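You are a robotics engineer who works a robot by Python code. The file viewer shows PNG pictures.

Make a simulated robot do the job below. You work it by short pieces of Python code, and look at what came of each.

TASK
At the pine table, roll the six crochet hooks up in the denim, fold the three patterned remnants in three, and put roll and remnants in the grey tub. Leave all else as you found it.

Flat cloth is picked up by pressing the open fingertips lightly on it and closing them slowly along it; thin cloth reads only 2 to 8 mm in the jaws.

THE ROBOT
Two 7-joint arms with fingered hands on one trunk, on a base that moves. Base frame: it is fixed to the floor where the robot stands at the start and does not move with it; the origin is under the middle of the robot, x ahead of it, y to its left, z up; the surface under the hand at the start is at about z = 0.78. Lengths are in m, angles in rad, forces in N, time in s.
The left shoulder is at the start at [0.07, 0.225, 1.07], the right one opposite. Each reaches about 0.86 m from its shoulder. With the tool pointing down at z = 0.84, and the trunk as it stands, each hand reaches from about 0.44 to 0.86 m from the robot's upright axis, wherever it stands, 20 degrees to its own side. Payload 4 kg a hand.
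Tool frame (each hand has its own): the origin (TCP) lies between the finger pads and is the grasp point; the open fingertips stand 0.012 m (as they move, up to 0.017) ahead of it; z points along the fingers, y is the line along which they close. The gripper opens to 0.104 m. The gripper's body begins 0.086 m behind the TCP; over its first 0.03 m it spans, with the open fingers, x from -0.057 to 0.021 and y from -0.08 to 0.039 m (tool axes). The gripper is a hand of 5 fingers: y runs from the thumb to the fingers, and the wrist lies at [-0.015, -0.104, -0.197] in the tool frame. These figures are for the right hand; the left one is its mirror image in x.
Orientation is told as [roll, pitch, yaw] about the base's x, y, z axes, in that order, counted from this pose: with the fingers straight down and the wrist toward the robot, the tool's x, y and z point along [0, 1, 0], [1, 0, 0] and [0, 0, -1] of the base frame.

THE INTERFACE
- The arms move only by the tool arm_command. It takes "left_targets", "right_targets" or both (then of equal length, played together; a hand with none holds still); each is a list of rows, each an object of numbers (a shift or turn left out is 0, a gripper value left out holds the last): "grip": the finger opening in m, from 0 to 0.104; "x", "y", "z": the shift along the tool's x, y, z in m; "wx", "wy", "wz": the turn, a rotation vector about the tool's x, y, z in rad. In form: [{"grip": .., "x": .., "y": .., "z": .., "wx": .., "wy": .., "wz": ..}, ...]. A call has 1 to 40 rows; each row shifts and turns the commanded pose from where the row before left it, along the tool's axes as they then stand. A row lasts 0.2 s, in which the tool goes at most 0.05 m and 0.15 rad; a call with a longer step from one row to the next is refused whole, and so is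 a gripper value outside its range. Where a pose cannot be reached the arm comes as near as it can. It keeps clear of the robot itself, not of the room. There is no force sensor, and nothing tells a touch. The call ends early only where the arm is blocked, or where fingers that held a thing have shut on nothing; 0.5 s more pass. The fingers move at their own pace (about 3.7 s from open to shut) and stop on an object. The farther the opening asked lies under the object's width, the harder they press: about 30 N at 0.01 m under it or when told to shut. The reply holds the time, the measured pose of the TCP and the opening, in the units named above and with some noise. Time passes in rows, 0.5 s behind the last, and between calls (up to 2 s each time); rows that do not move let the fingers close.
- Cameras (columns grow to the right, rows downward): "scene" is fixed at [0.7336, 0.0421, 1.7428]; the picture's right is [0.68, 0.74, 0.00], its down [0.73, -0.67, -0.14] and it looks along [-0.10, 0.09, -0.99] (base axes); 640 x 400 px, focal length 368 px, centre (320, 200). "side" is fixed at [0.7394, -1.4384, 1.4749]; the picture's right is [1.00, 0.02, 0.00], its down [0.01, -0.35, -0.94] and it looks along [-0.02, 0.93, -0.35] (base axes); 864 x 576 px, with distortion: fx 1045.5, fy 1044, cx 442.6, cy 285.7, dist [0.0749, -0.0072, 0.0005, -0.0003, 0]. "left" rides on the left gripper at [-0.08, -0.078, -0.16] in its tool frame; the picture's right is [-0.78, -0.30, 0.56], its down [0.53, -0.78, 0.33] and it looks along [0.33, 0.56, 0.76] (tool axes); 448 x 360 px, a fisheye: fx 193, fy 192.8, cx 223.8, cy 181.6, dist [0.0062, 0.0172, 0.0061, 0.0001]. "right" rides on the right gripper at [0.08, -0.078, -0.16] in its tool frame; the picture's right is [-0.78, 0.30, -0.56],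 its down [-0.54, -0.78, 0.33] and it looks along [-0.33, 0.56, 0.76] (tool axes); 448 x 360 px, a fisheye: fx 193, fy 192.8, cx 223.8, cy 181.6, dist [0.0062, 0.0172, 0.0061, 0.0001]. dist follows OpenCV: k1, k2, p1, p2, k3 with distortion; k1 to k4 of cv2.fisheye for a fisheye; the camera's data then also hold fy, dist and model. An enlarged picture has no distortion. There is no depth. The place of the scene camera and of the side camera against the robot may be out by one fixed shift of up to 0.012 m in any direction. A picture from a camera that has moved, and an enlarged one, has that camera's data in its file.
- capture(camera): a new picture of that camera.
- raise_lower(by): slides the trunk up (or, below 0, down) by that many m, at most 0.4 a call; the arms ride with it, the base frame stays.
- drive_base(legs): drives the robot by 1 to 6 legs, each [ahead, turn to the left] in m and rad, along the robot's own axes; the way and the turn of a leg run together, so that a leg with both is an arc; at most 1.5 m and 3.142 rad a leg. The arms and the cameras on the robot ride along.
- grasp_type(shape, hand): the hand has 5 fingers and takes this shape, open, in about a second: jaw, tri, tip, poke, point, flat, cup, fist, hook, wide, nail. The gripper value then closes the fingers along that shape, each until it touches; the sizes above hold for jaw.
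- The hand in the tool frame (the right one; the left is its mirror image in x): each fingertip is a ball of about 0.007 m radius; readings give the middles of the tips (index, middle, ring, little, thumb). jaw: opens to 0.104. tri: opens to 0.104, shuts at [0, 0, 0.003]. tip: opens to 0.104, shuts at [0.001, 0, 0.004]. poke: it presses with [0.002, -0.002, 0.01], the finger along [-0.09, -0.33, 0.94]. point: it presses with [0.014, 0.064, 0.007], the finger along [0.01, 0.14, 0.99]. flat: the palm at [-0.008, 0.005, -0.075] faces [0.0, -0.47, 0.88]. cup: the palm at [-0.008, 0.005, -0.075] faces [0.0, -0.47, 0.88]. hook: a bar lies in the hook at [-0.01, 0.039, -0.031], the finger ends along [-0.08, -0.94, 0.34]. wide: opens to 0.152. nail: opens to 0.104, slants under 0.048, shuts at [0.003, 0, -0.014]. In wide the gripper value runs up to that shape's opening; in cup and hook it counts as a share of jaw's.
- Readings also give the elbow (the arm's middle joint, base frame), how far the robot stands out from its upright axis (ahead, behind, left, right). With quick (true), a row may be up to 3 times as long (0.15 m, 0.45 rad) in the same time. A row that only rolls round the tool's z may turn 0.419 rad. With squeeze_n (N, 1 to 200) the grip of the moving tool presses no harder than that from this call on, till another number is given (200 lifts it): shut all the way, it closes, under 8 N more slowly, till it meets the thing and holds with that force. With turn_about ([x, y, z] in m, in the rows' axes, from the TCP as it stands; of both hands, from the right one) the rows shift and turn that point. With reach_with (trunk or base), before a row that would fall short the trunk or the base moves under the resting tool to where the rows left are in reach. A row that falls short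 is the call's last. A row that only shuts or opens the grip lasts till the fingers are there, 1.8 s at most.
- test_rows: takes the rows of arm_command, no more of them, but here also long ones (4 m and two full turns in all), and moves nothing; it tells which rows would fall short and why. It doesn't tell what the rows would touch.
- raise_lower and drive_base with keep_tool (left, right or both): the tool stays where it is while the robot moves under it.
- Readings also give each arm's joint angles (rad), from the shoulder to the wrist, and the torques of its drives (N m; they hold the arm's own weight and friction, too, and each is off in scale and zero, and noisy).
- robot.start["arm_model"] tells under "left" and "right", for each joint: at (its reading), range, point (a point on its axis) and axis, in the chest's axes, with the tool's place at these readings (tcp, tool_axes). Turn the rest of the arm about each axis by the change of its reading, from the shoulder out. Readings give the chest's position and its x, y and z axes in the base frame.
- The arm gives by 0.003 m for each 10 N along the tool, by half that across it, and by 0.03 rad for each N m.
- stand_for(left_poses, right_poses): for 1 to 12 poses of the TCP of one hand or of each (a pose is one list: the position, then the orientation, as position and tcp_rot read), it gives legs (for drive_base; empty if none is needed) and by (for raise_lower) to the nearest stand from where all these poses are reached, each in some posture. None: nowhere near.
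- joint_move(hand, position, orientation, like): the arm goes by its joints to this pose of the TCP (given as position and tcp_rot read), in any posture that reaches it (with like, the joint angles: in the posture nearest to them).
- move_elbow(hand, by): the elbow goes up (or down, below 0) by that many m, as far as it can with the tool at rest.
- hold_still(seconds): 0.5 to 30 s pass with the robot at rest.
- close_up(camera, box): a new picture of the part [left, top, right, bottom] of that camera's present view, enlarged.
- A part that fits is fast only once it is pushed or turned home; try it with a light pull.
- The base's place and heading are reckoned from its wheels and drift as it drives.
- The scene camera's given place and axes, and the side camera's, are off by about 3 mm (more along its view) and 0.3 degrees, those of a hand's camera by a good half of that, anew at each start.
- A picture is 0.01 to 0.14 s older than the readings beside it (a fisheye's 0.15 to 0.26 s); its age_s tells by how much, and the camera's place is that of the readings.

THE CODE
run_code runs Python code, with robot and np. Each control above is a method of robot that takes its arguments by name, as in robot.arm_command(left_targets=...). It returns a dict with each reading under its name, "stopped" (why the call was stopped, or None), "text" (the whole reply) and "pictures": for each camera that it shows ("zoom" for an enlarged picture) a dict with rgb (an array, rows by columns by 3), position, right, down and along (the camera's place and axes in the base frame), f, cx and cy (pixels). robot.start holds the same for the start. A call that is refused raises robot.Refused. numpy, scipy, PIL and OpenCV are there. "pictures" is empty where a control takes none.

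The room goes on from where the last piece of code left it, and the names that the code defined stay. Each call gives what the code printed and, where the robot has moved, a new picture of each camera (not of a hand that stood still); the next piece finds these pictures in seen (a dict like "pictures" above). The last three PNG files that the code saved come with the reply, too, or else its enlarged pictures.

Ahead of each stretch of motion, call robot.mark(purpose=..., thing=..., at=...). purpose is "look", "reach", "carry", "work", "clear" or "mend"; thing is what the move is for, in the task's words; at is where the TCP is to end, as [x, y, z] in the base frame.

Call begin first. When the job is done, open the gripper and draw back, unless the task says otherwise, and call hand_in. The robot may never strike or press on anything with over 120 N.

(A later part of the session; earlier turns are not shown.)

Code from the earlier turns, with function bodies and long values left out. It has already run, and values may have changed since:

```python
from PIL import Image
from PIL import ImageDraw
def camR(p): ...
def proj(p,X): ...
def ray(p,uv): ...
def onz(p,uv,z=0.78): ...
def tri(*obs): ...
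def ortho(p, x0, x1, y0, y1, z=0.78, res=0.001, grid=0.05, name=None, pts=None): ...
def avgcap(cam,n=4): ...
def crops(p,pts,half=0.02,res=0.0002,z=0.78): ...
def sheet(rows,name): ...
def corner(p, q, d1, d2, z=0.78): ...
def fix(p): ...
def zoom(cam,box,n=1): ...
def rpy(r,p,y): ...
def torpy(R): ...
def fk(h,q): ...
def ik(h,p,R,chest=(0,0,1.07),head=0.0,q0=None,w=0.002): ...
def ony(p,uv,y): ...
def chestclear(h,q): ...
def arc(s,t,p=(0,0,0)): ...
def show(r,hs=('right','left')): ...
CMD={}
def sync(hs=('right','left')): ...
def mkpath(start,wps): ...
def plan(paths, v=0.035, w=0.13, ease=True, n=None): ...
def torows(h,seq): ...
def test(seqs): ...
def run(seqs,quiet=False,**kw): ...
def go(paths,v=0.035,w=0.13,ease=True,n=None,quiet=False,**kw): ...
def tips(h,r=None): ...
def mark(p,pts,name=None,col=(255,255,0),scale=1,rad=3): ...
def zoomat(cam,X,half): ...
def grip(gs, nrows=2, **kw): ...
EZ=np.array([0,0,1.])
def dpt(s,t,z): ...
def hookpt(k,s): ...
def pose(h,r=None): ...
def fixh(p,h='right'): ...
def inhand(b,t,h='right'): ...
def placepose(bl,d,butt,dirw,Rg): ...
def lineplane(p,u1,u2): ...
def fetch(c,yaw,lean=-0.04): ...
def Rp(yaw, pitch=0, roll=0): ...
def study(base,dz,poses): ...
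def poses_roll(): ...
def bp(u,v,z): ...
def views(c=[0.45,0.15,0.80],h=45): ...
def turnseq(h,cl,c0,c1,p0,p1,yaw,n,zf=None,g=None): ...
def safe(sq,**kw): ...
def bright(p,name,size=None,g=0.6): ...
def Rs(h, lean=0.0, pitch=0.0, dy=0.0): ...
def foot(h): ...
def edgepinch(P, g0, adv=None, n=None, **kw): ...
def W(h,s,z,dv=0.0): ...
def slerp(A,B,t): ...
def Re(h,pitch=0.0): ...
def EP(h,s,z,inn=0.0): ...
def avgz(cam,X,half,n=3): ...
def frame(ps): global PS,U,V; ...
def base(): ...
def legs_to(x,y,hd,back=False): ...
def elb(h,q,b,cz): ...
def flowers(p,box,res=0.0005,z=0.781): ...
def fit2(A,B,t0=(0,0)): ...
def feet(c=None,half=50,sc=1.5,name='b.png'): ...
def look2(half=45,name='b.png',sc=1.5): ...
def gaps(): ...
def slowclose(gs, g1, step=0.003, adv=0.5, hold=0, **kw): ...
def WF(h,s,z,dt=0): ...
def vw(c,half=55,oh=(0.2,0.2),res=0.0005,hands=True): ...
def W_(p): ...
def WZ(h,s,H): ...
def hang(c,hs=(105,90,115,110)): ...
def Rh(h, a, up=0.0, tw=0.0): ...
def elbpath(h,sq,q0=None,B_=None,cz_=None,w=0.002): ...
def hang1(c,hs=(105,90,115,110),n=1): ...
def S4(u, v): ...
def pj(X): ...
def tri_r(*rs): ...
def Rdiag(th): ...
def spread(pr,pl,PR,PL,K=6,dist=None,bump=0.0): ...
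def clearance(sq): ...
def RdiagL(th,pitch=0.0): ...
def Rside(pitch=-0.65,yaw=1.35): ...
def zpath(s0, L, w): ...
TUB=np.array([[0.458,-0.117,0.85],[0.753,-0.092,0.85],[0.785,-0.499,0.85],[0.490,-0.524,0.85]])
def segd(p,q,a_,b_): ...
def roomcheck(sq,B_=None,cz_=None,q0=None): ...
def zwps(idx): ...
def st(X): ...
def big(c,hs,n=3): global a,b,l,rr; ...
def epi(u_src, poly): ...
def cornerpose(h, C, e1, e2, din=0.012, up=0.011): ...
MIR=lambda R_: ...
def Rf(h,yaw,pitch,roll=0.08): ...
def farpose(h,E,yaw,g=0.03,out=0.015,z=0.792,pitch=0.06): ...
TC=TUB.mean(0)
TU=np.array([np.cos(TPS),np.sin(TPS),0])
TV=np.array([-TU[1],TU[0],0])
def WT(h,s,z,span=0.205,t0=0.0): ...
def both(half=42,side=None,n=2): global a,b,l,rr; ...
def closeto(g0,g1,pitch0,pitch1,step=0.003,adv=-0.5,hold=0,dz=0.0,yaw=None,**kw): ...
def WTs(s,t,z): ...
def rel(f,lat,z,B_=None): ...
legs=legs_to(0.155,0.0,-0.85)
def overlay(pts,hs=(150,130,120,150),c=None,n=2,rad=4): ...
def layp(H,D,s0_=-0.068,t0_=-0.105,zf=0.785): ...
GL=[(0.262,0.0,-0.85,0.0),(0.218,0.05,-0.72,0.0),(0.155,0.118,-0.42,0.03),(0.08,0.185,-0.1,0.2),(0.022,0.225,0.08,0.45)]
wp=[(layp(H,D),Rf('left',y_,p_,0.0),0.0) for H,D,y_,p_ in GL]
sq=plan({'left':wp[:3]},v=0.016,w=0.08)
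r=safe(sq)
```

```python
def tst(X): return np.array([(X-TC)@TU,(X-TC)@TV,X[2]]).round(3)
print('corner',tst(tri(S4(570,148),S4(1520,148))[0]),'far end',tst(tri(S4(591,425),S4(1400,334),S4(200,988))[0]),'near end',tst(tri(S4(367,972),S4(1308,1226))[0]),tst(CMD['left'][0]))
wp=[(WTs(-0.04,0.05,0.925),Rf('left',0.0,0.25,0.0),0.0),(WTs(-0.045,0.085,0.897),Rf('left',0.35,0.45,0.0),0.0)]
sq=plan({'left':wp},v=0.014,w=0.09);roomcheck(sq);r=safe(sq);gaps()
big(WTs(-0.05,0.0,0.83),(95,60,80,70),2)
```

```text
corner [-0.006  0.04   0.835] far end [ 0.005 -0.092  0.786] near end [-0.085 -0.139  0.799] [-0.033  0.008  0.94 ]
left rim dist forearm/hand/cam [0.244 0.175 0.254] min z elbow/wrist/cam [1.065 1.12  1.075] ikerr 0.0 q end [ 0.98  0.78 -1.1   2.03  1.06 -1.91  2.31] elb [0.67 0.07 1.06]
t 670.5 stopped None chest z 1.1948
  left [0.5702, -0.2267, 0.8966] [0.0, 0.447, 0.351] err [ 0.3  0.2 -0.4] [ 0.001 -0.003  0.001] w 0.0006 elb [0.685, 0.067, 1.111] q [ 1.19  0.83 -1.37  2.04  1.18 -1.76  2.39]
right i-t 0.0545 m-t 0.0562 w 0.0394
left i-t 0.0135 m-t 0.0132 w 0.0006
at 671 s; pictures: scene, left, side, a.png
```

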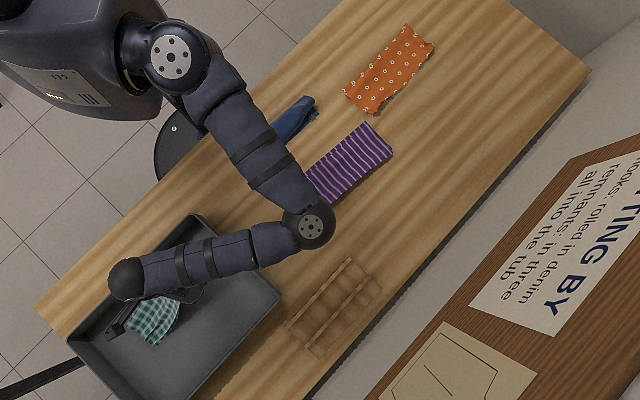

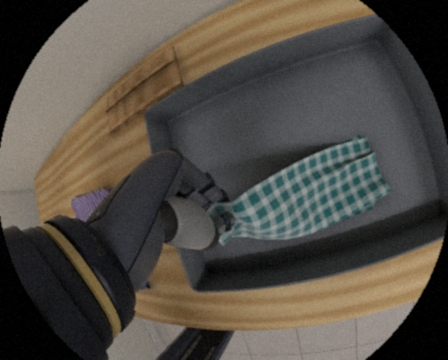

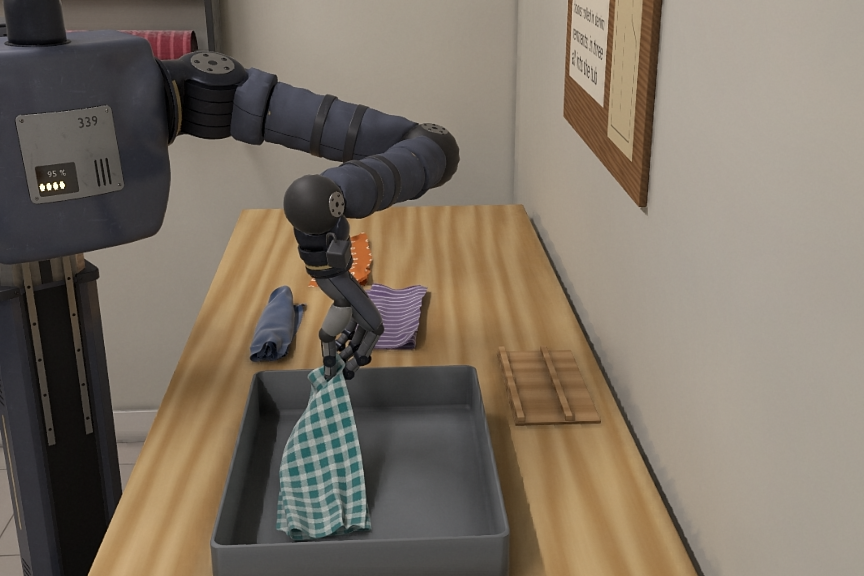

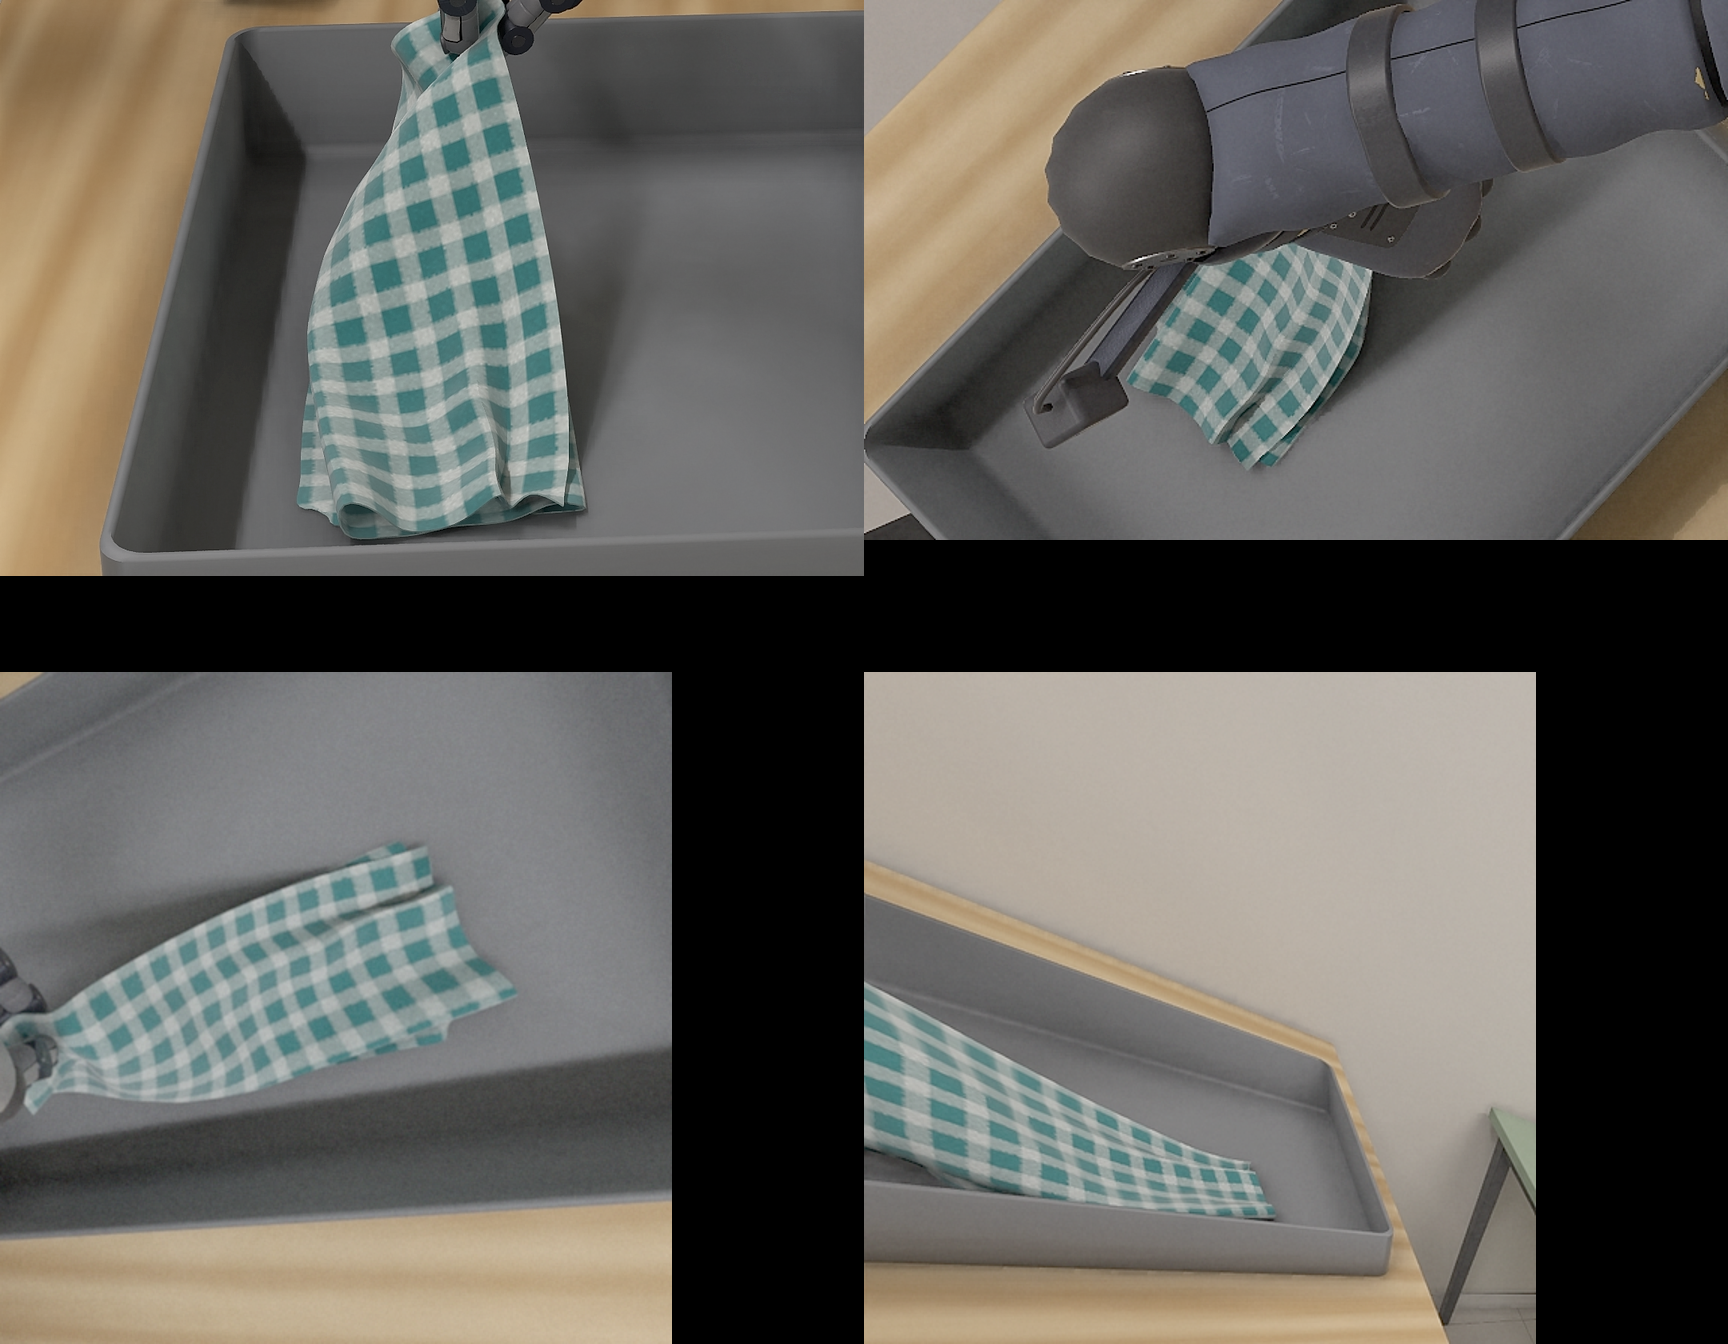

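```python
c=WTs(-0.05,0.085,0.84)
rr=fixh(avgz('right',c,28,4));l=avgz('left',c,35,3);a=W_(avgz('side',c,50,2));b=W_(avgz('scene',c,40,2))
sheet([[bright(a,None,(864,576),0.8),bright(b,None,(864,540),0.7)],[bright(l,None,(672,672),0.6),bright(rr,None,(672,672),0.6)]],'a.png');print(pj(c),pj(CMD['left'][0]),pj(CMD['left'][0]-EZ*0.09))
```

```text
[(441, 279), (1304, 269), (324, 994), (844, 1156)] [(453, 49), (1254, 291), (201, 1034), (709, 1006)] [(468, 408), (1345, 272), (362, 940), (903, 1211)]
at 671 s; pictures: a.png
```

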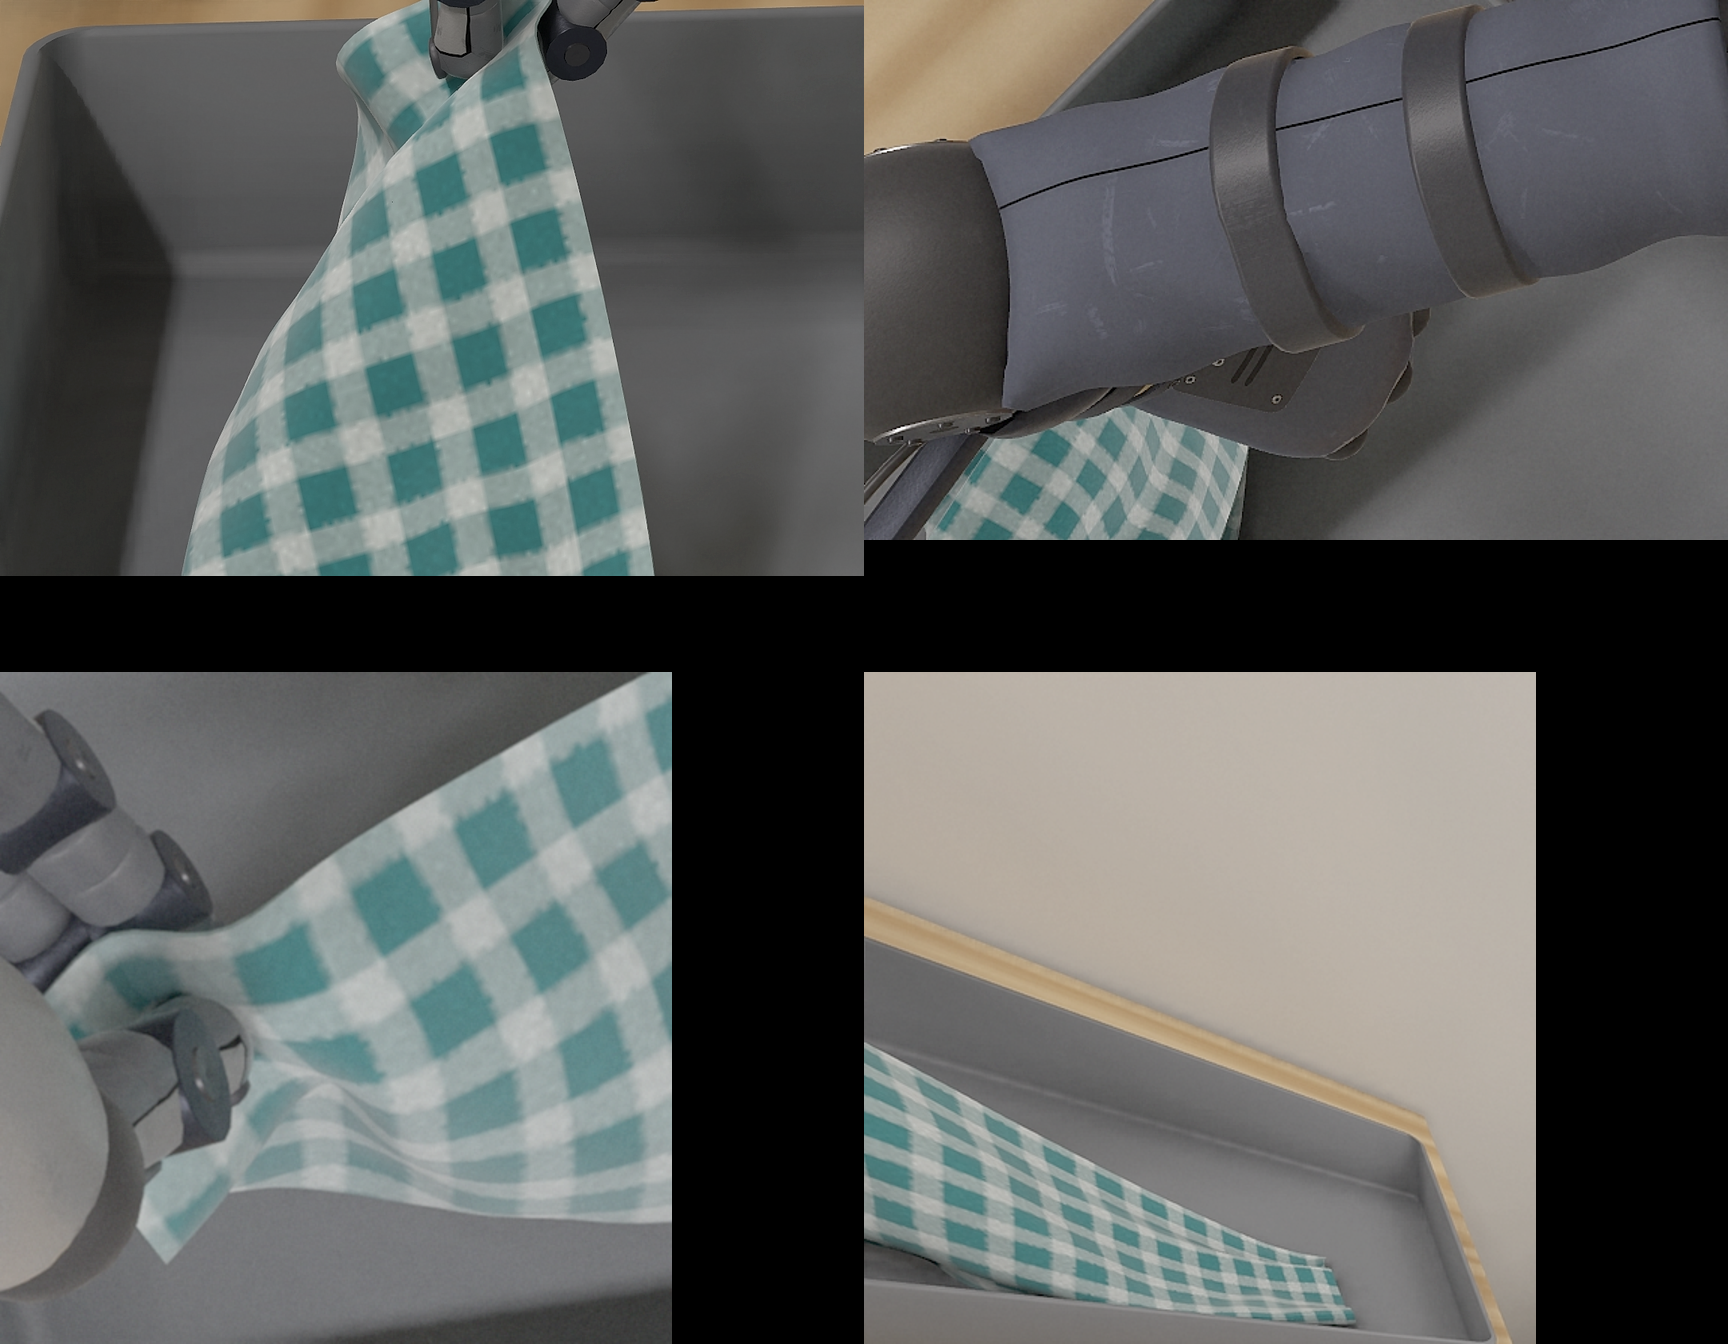

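```python
import inspect
overlay([],hs=(150,130,120,150))
print(tst(pose('left')[0]))
```

```text
[-0.045  0.085  0.897]
at 671 s; pictures: a.png
```

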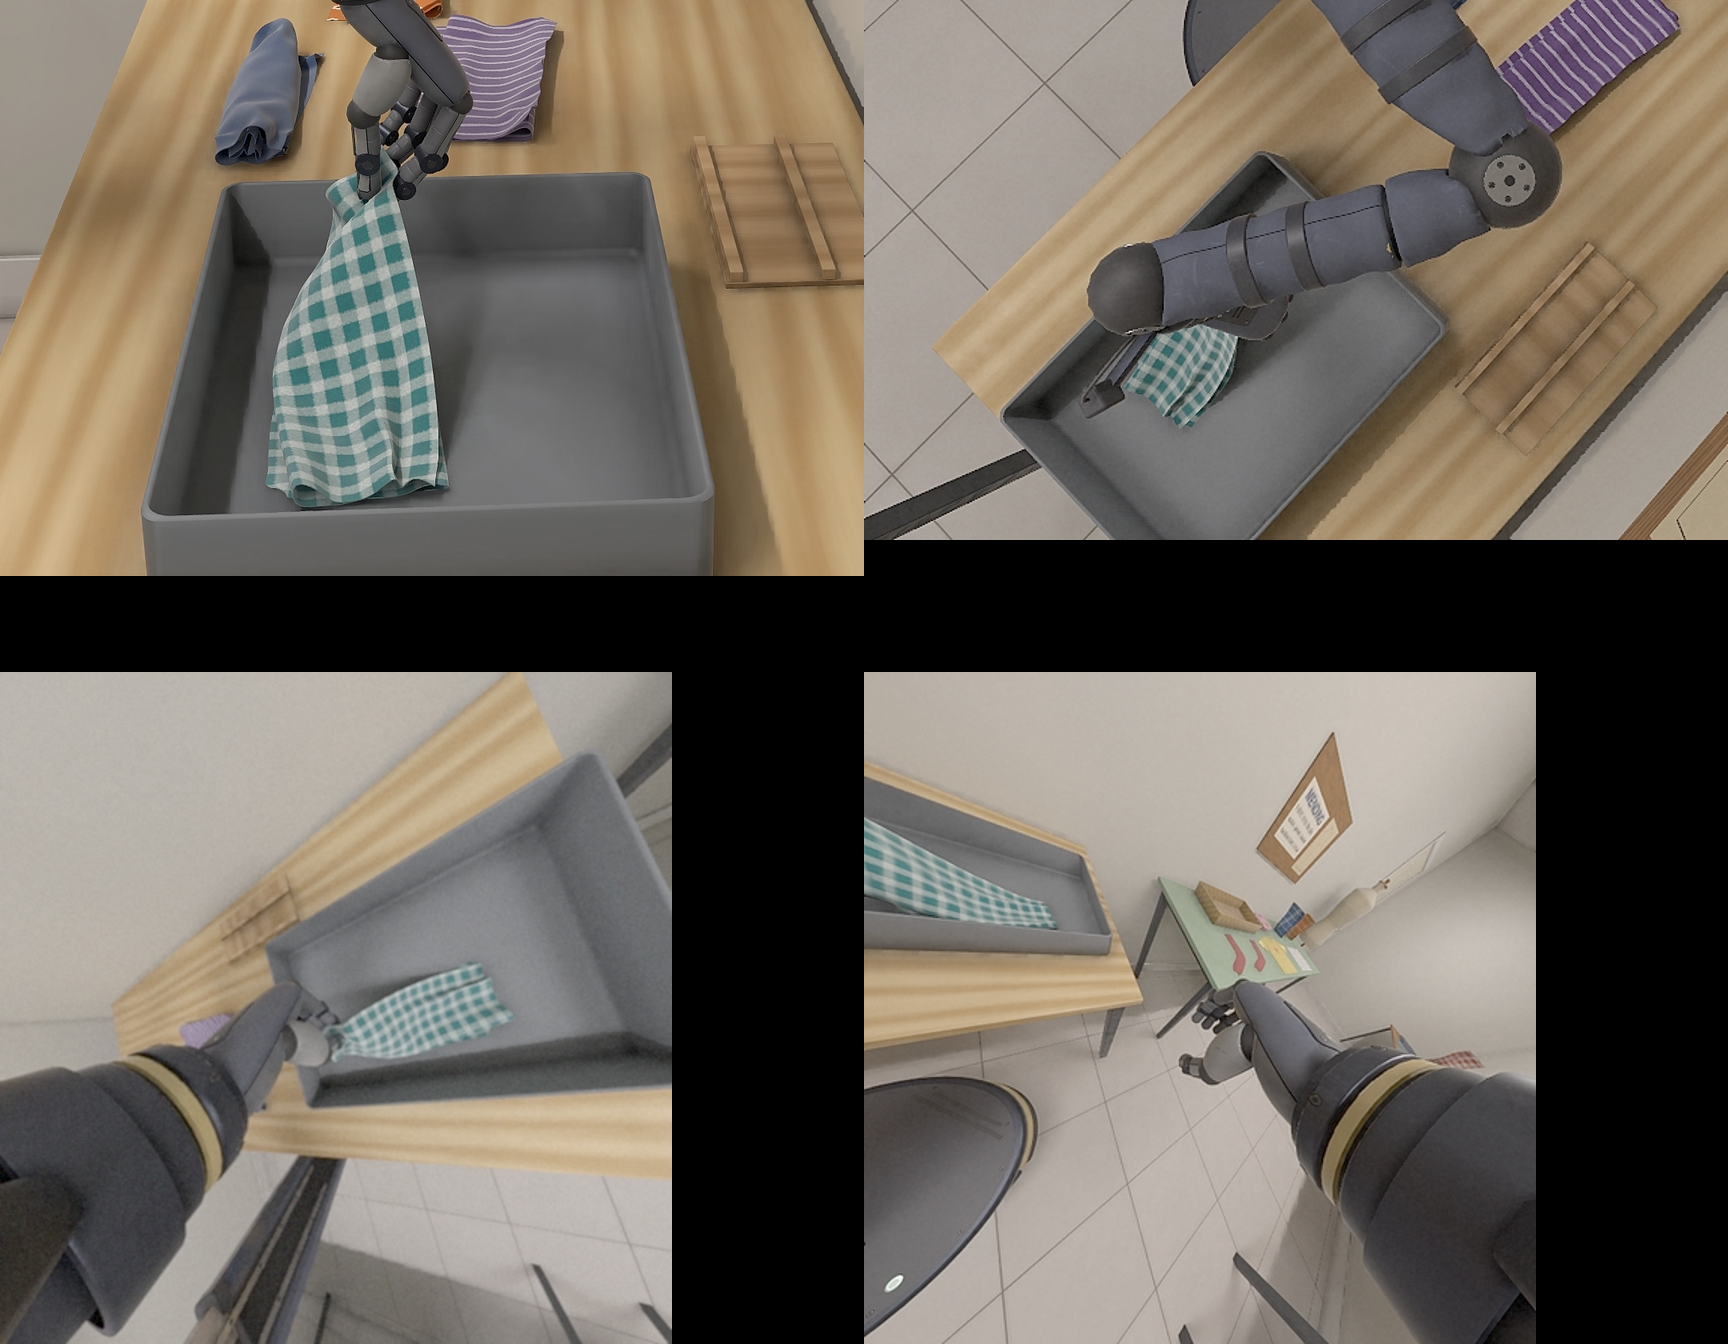

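```python
P=pose('left')[0]
rr=avgz('right',P-EZ*0.05,45,4);a=avgz('side',P-EZ*0.04,70,3);l=avgz('left',P-EZ*0.05,35,4)
sheet([[bright(rr,None,(700,700),0.7),bright(a,None,(900,600),0.8)],[bright(l,None,(700,700),0.6)]],'a.png')
```

```text
at 671 s; pictures: a.png
```

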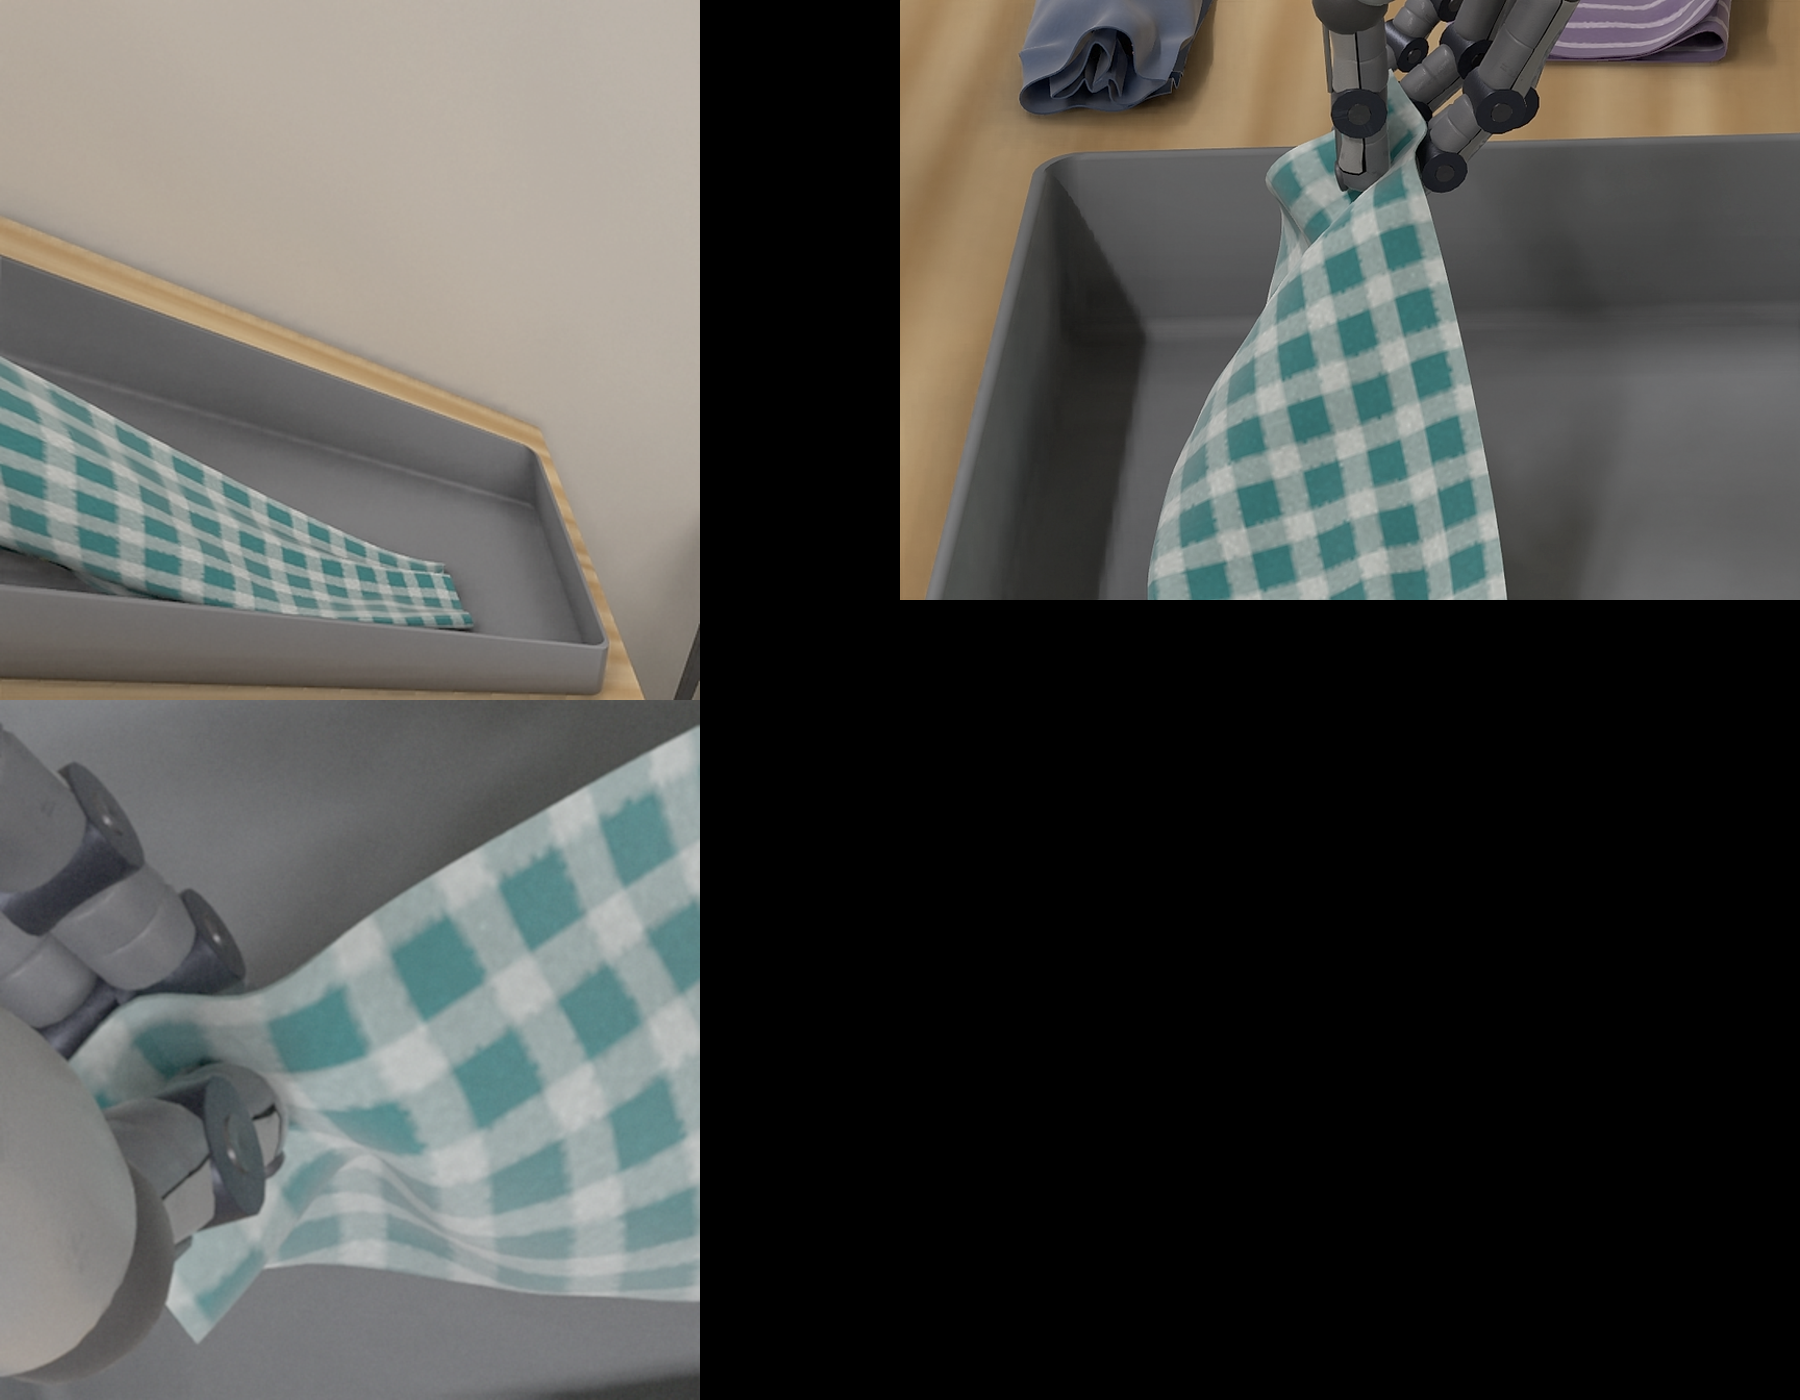

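```python
ims=[robot.capture(camera='right')['pictures']['right'] for _ in range(4)]
im=np.mean([i['rgb'] for i in ims],0).astype(np.uint8)
print(proj(ims[0],P),proj(ims[0],P-EZ*0.09))
Image.fromarray(im).resize((1344,1080),Image.BICUBIC).save('a.png')
```

```text
[[-2.2176 64.4433]] [[ 8.0826 97.5451]]
at 671 s; pictures: a.png
```

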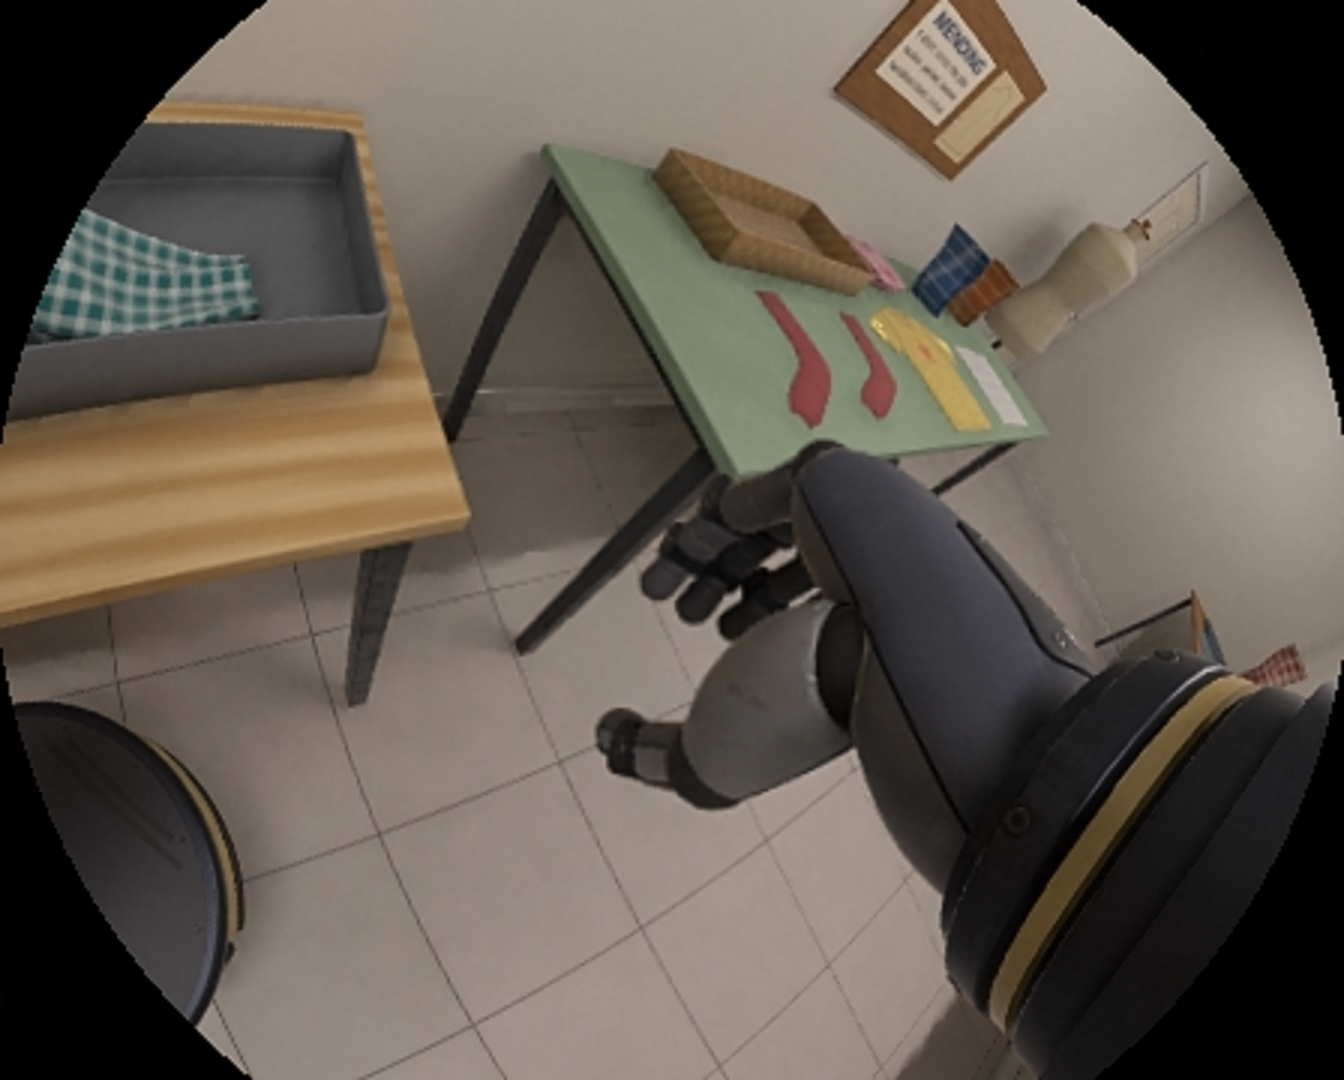

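```python
wp=[(WTs(-0.075,0.095,0.886),Rf('left',0.33,0.5),None),(WTs(-0.068,0.103,0.864),Rf('left',0.3,0.5),None),(WTs(-0.035,0.110,0.838),Rf('left',0.25,0.5),None)]
sq=plan({'left':wp},v=0.014);print(len(sq['left']));roomcheck(sq);print(test(sq))
robot.mark(purpose='carry',thing='green patterned remnant',at=[float(x) for x in wp[-1][0]])
safe(sq)
overlay([],hs=(110,130,80,150),c=WTs(-0.04,0.05,0.81))
```

```text
9
left rim dist forearm/hand/cam [0.216 0.107 0.216] min z elbow/wrist/cam [1.095 1.059 1.021] ikerr 0.0 q end [ 1.06  0.96 -1.42  2.07  1.03 -1.51  2.29] elb [0.68 0.12 1.1 ]
every row is in reach
left fingertips at the last pose, as now bent (base frame): [[0.586, -0.202, 0.828], [0.58, -0.189, 0.83], [0.572, -0.175, 0.834], [0.575, -0.158, 0.843], [0.577, -0.199, 0.838]]
t 672.9 stopped None chest z 1.1957
  left [0.5786, -0.2009, 0.8372] [-0.082, 0.499, 0.248] err [ 0.8  0.2 -0.8] [-0.001 -0.001 -0.001] w 0.0006 elb [0.68, 0.118, 1.099] q [ 1.06  0.96 -1.43  2.07  1.03 -1.51  2.3 ]
at 673 s; pictures: scene, left, side, a.png
```

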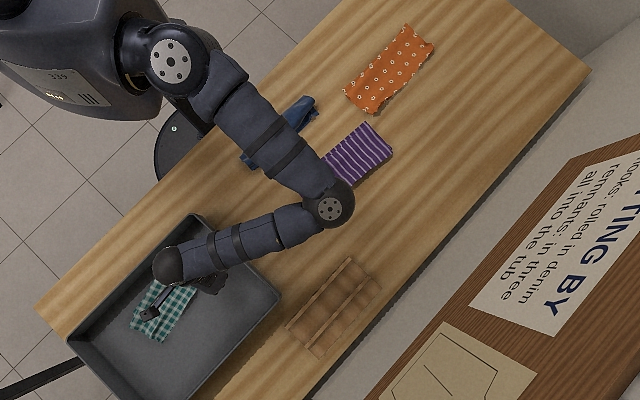

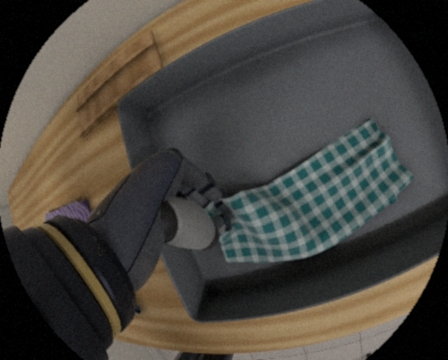

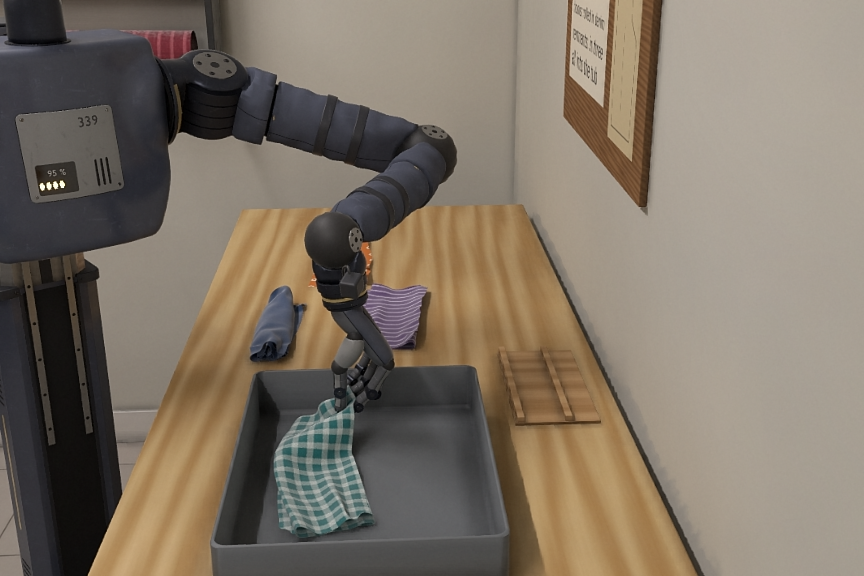

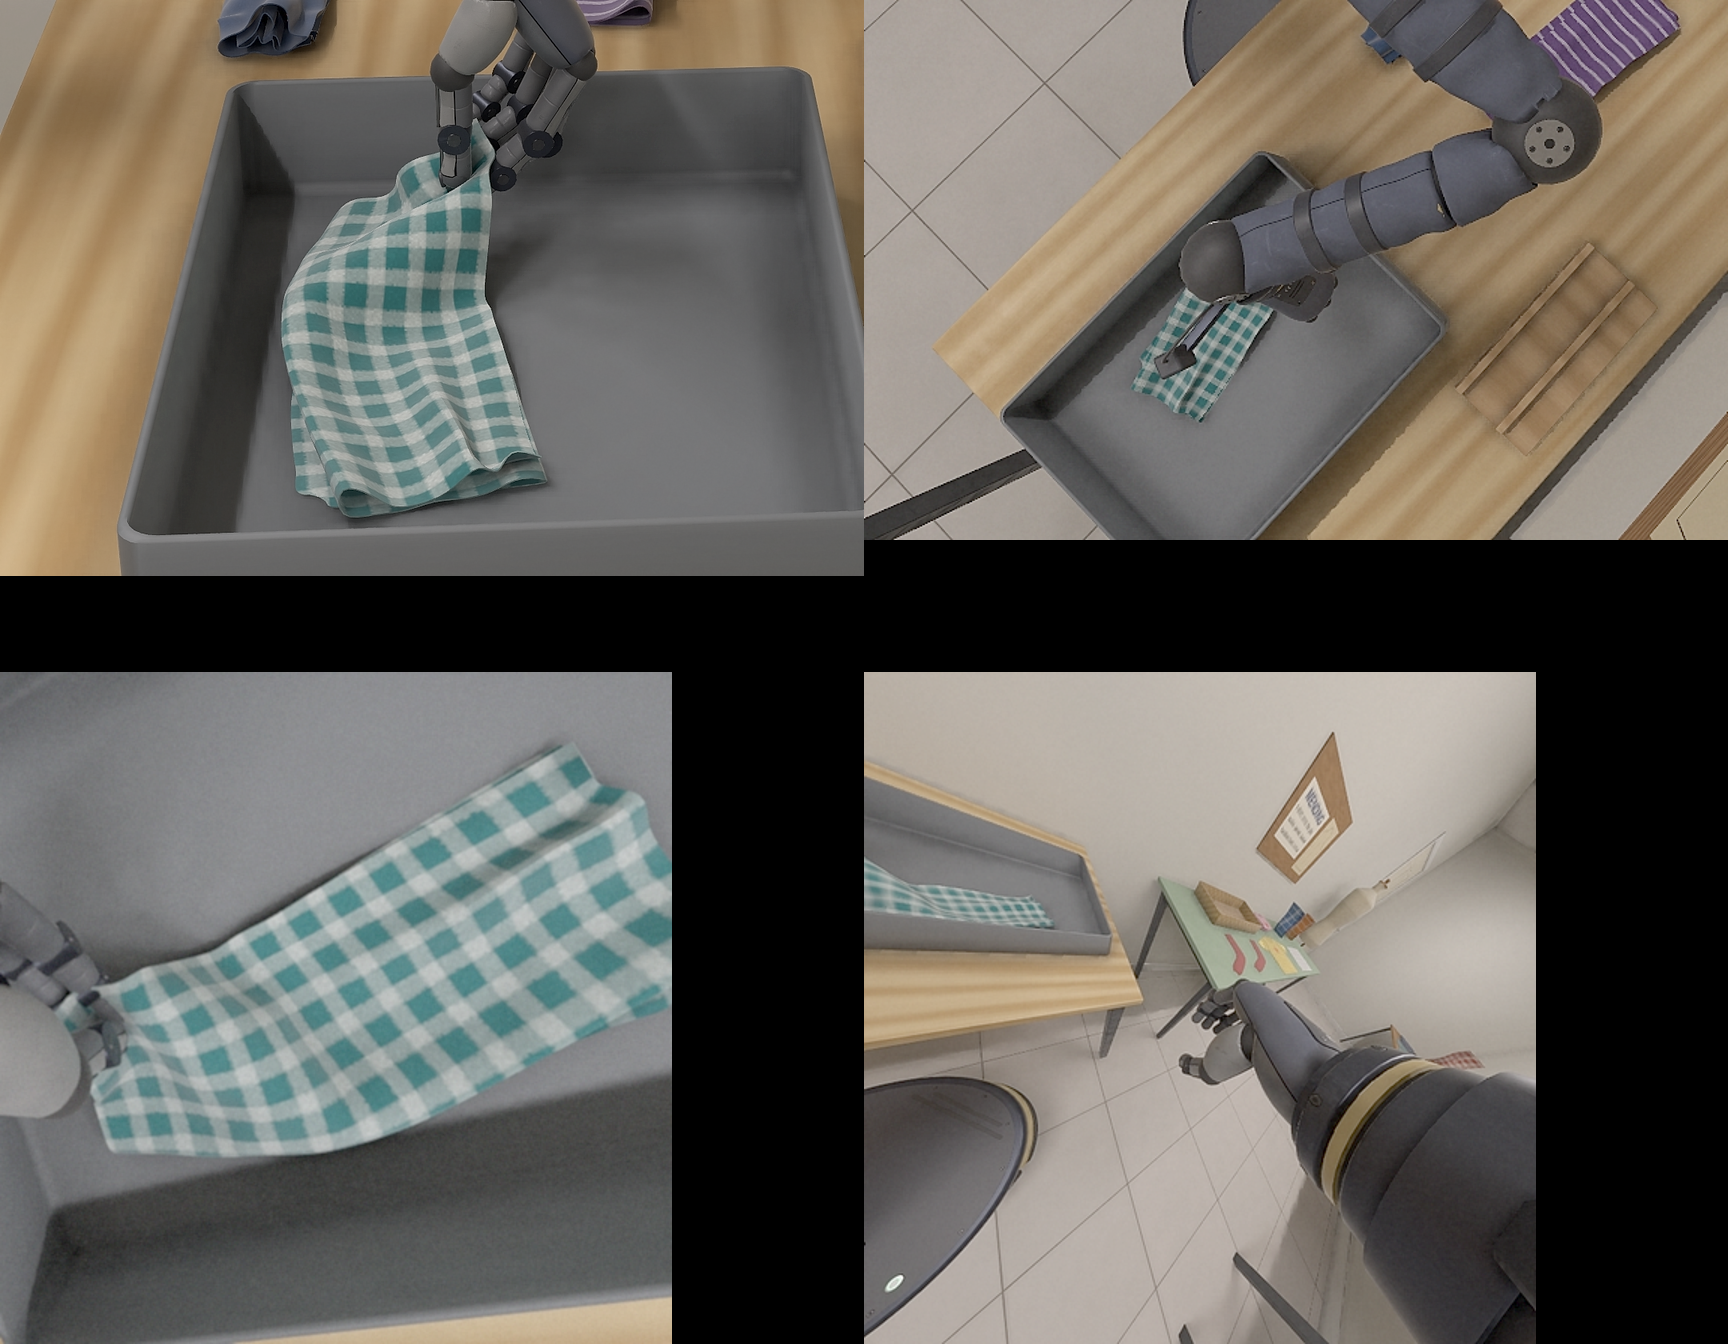

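```python
wp=[(WTs(-0.022,0.120,0.820),Rf('left',0.22,0.55),None),(WTs(-0.012,0.127,0.807),Rf('left',0.2,0.6),None)]
sq=plan({'left':wp},v=0.012);print(len(sq['left']));roomcheck(sq);print(test(sq))
robot.mark(purpose='carry',thing='green patterned remnant',at=[float(x) for x in wp[-1][0]])
safe(sq)
overlay([],hs=(110,130,80,150),c=WTs(-0.04,0.05,0.81))
```

```text
5
left rim dist forearm/hand/cam [0.182 0.07  0.18 ] min z elbow/wrist/cam [1.099 1.027 0.988] ikerr 0.0 q end [ 1.    1.05 -1.43  1.97  1.1  -1.32  2.09] elb [0.68 0.15 1.1 ]
every row is in reach
left fingertips at the last pose, as now bent (base frame): [[0.607, -0.183, 0.797], [0.601, -0.17, 0.798], [0.594, -0.156, 0.803], [0.599, -0.139, 0.812], [0.599, -0.18, 0.807]]
t 674.4 stopped None chest z 1.1957
  left [0.5995, -0.1827, 0.8065] [-0.086, 0.6, 0.199] err [ 0.1 -0.3 -0.5] [-0.005 -0.001  0.002] w 0.0006 elb [0.676, 0.15, 1.099] q [ 0.99  1.05 -1.42  1.98  1.09 -1.32  2.1 ]
at 674 s; pictures: scene, left, side, a.png
```

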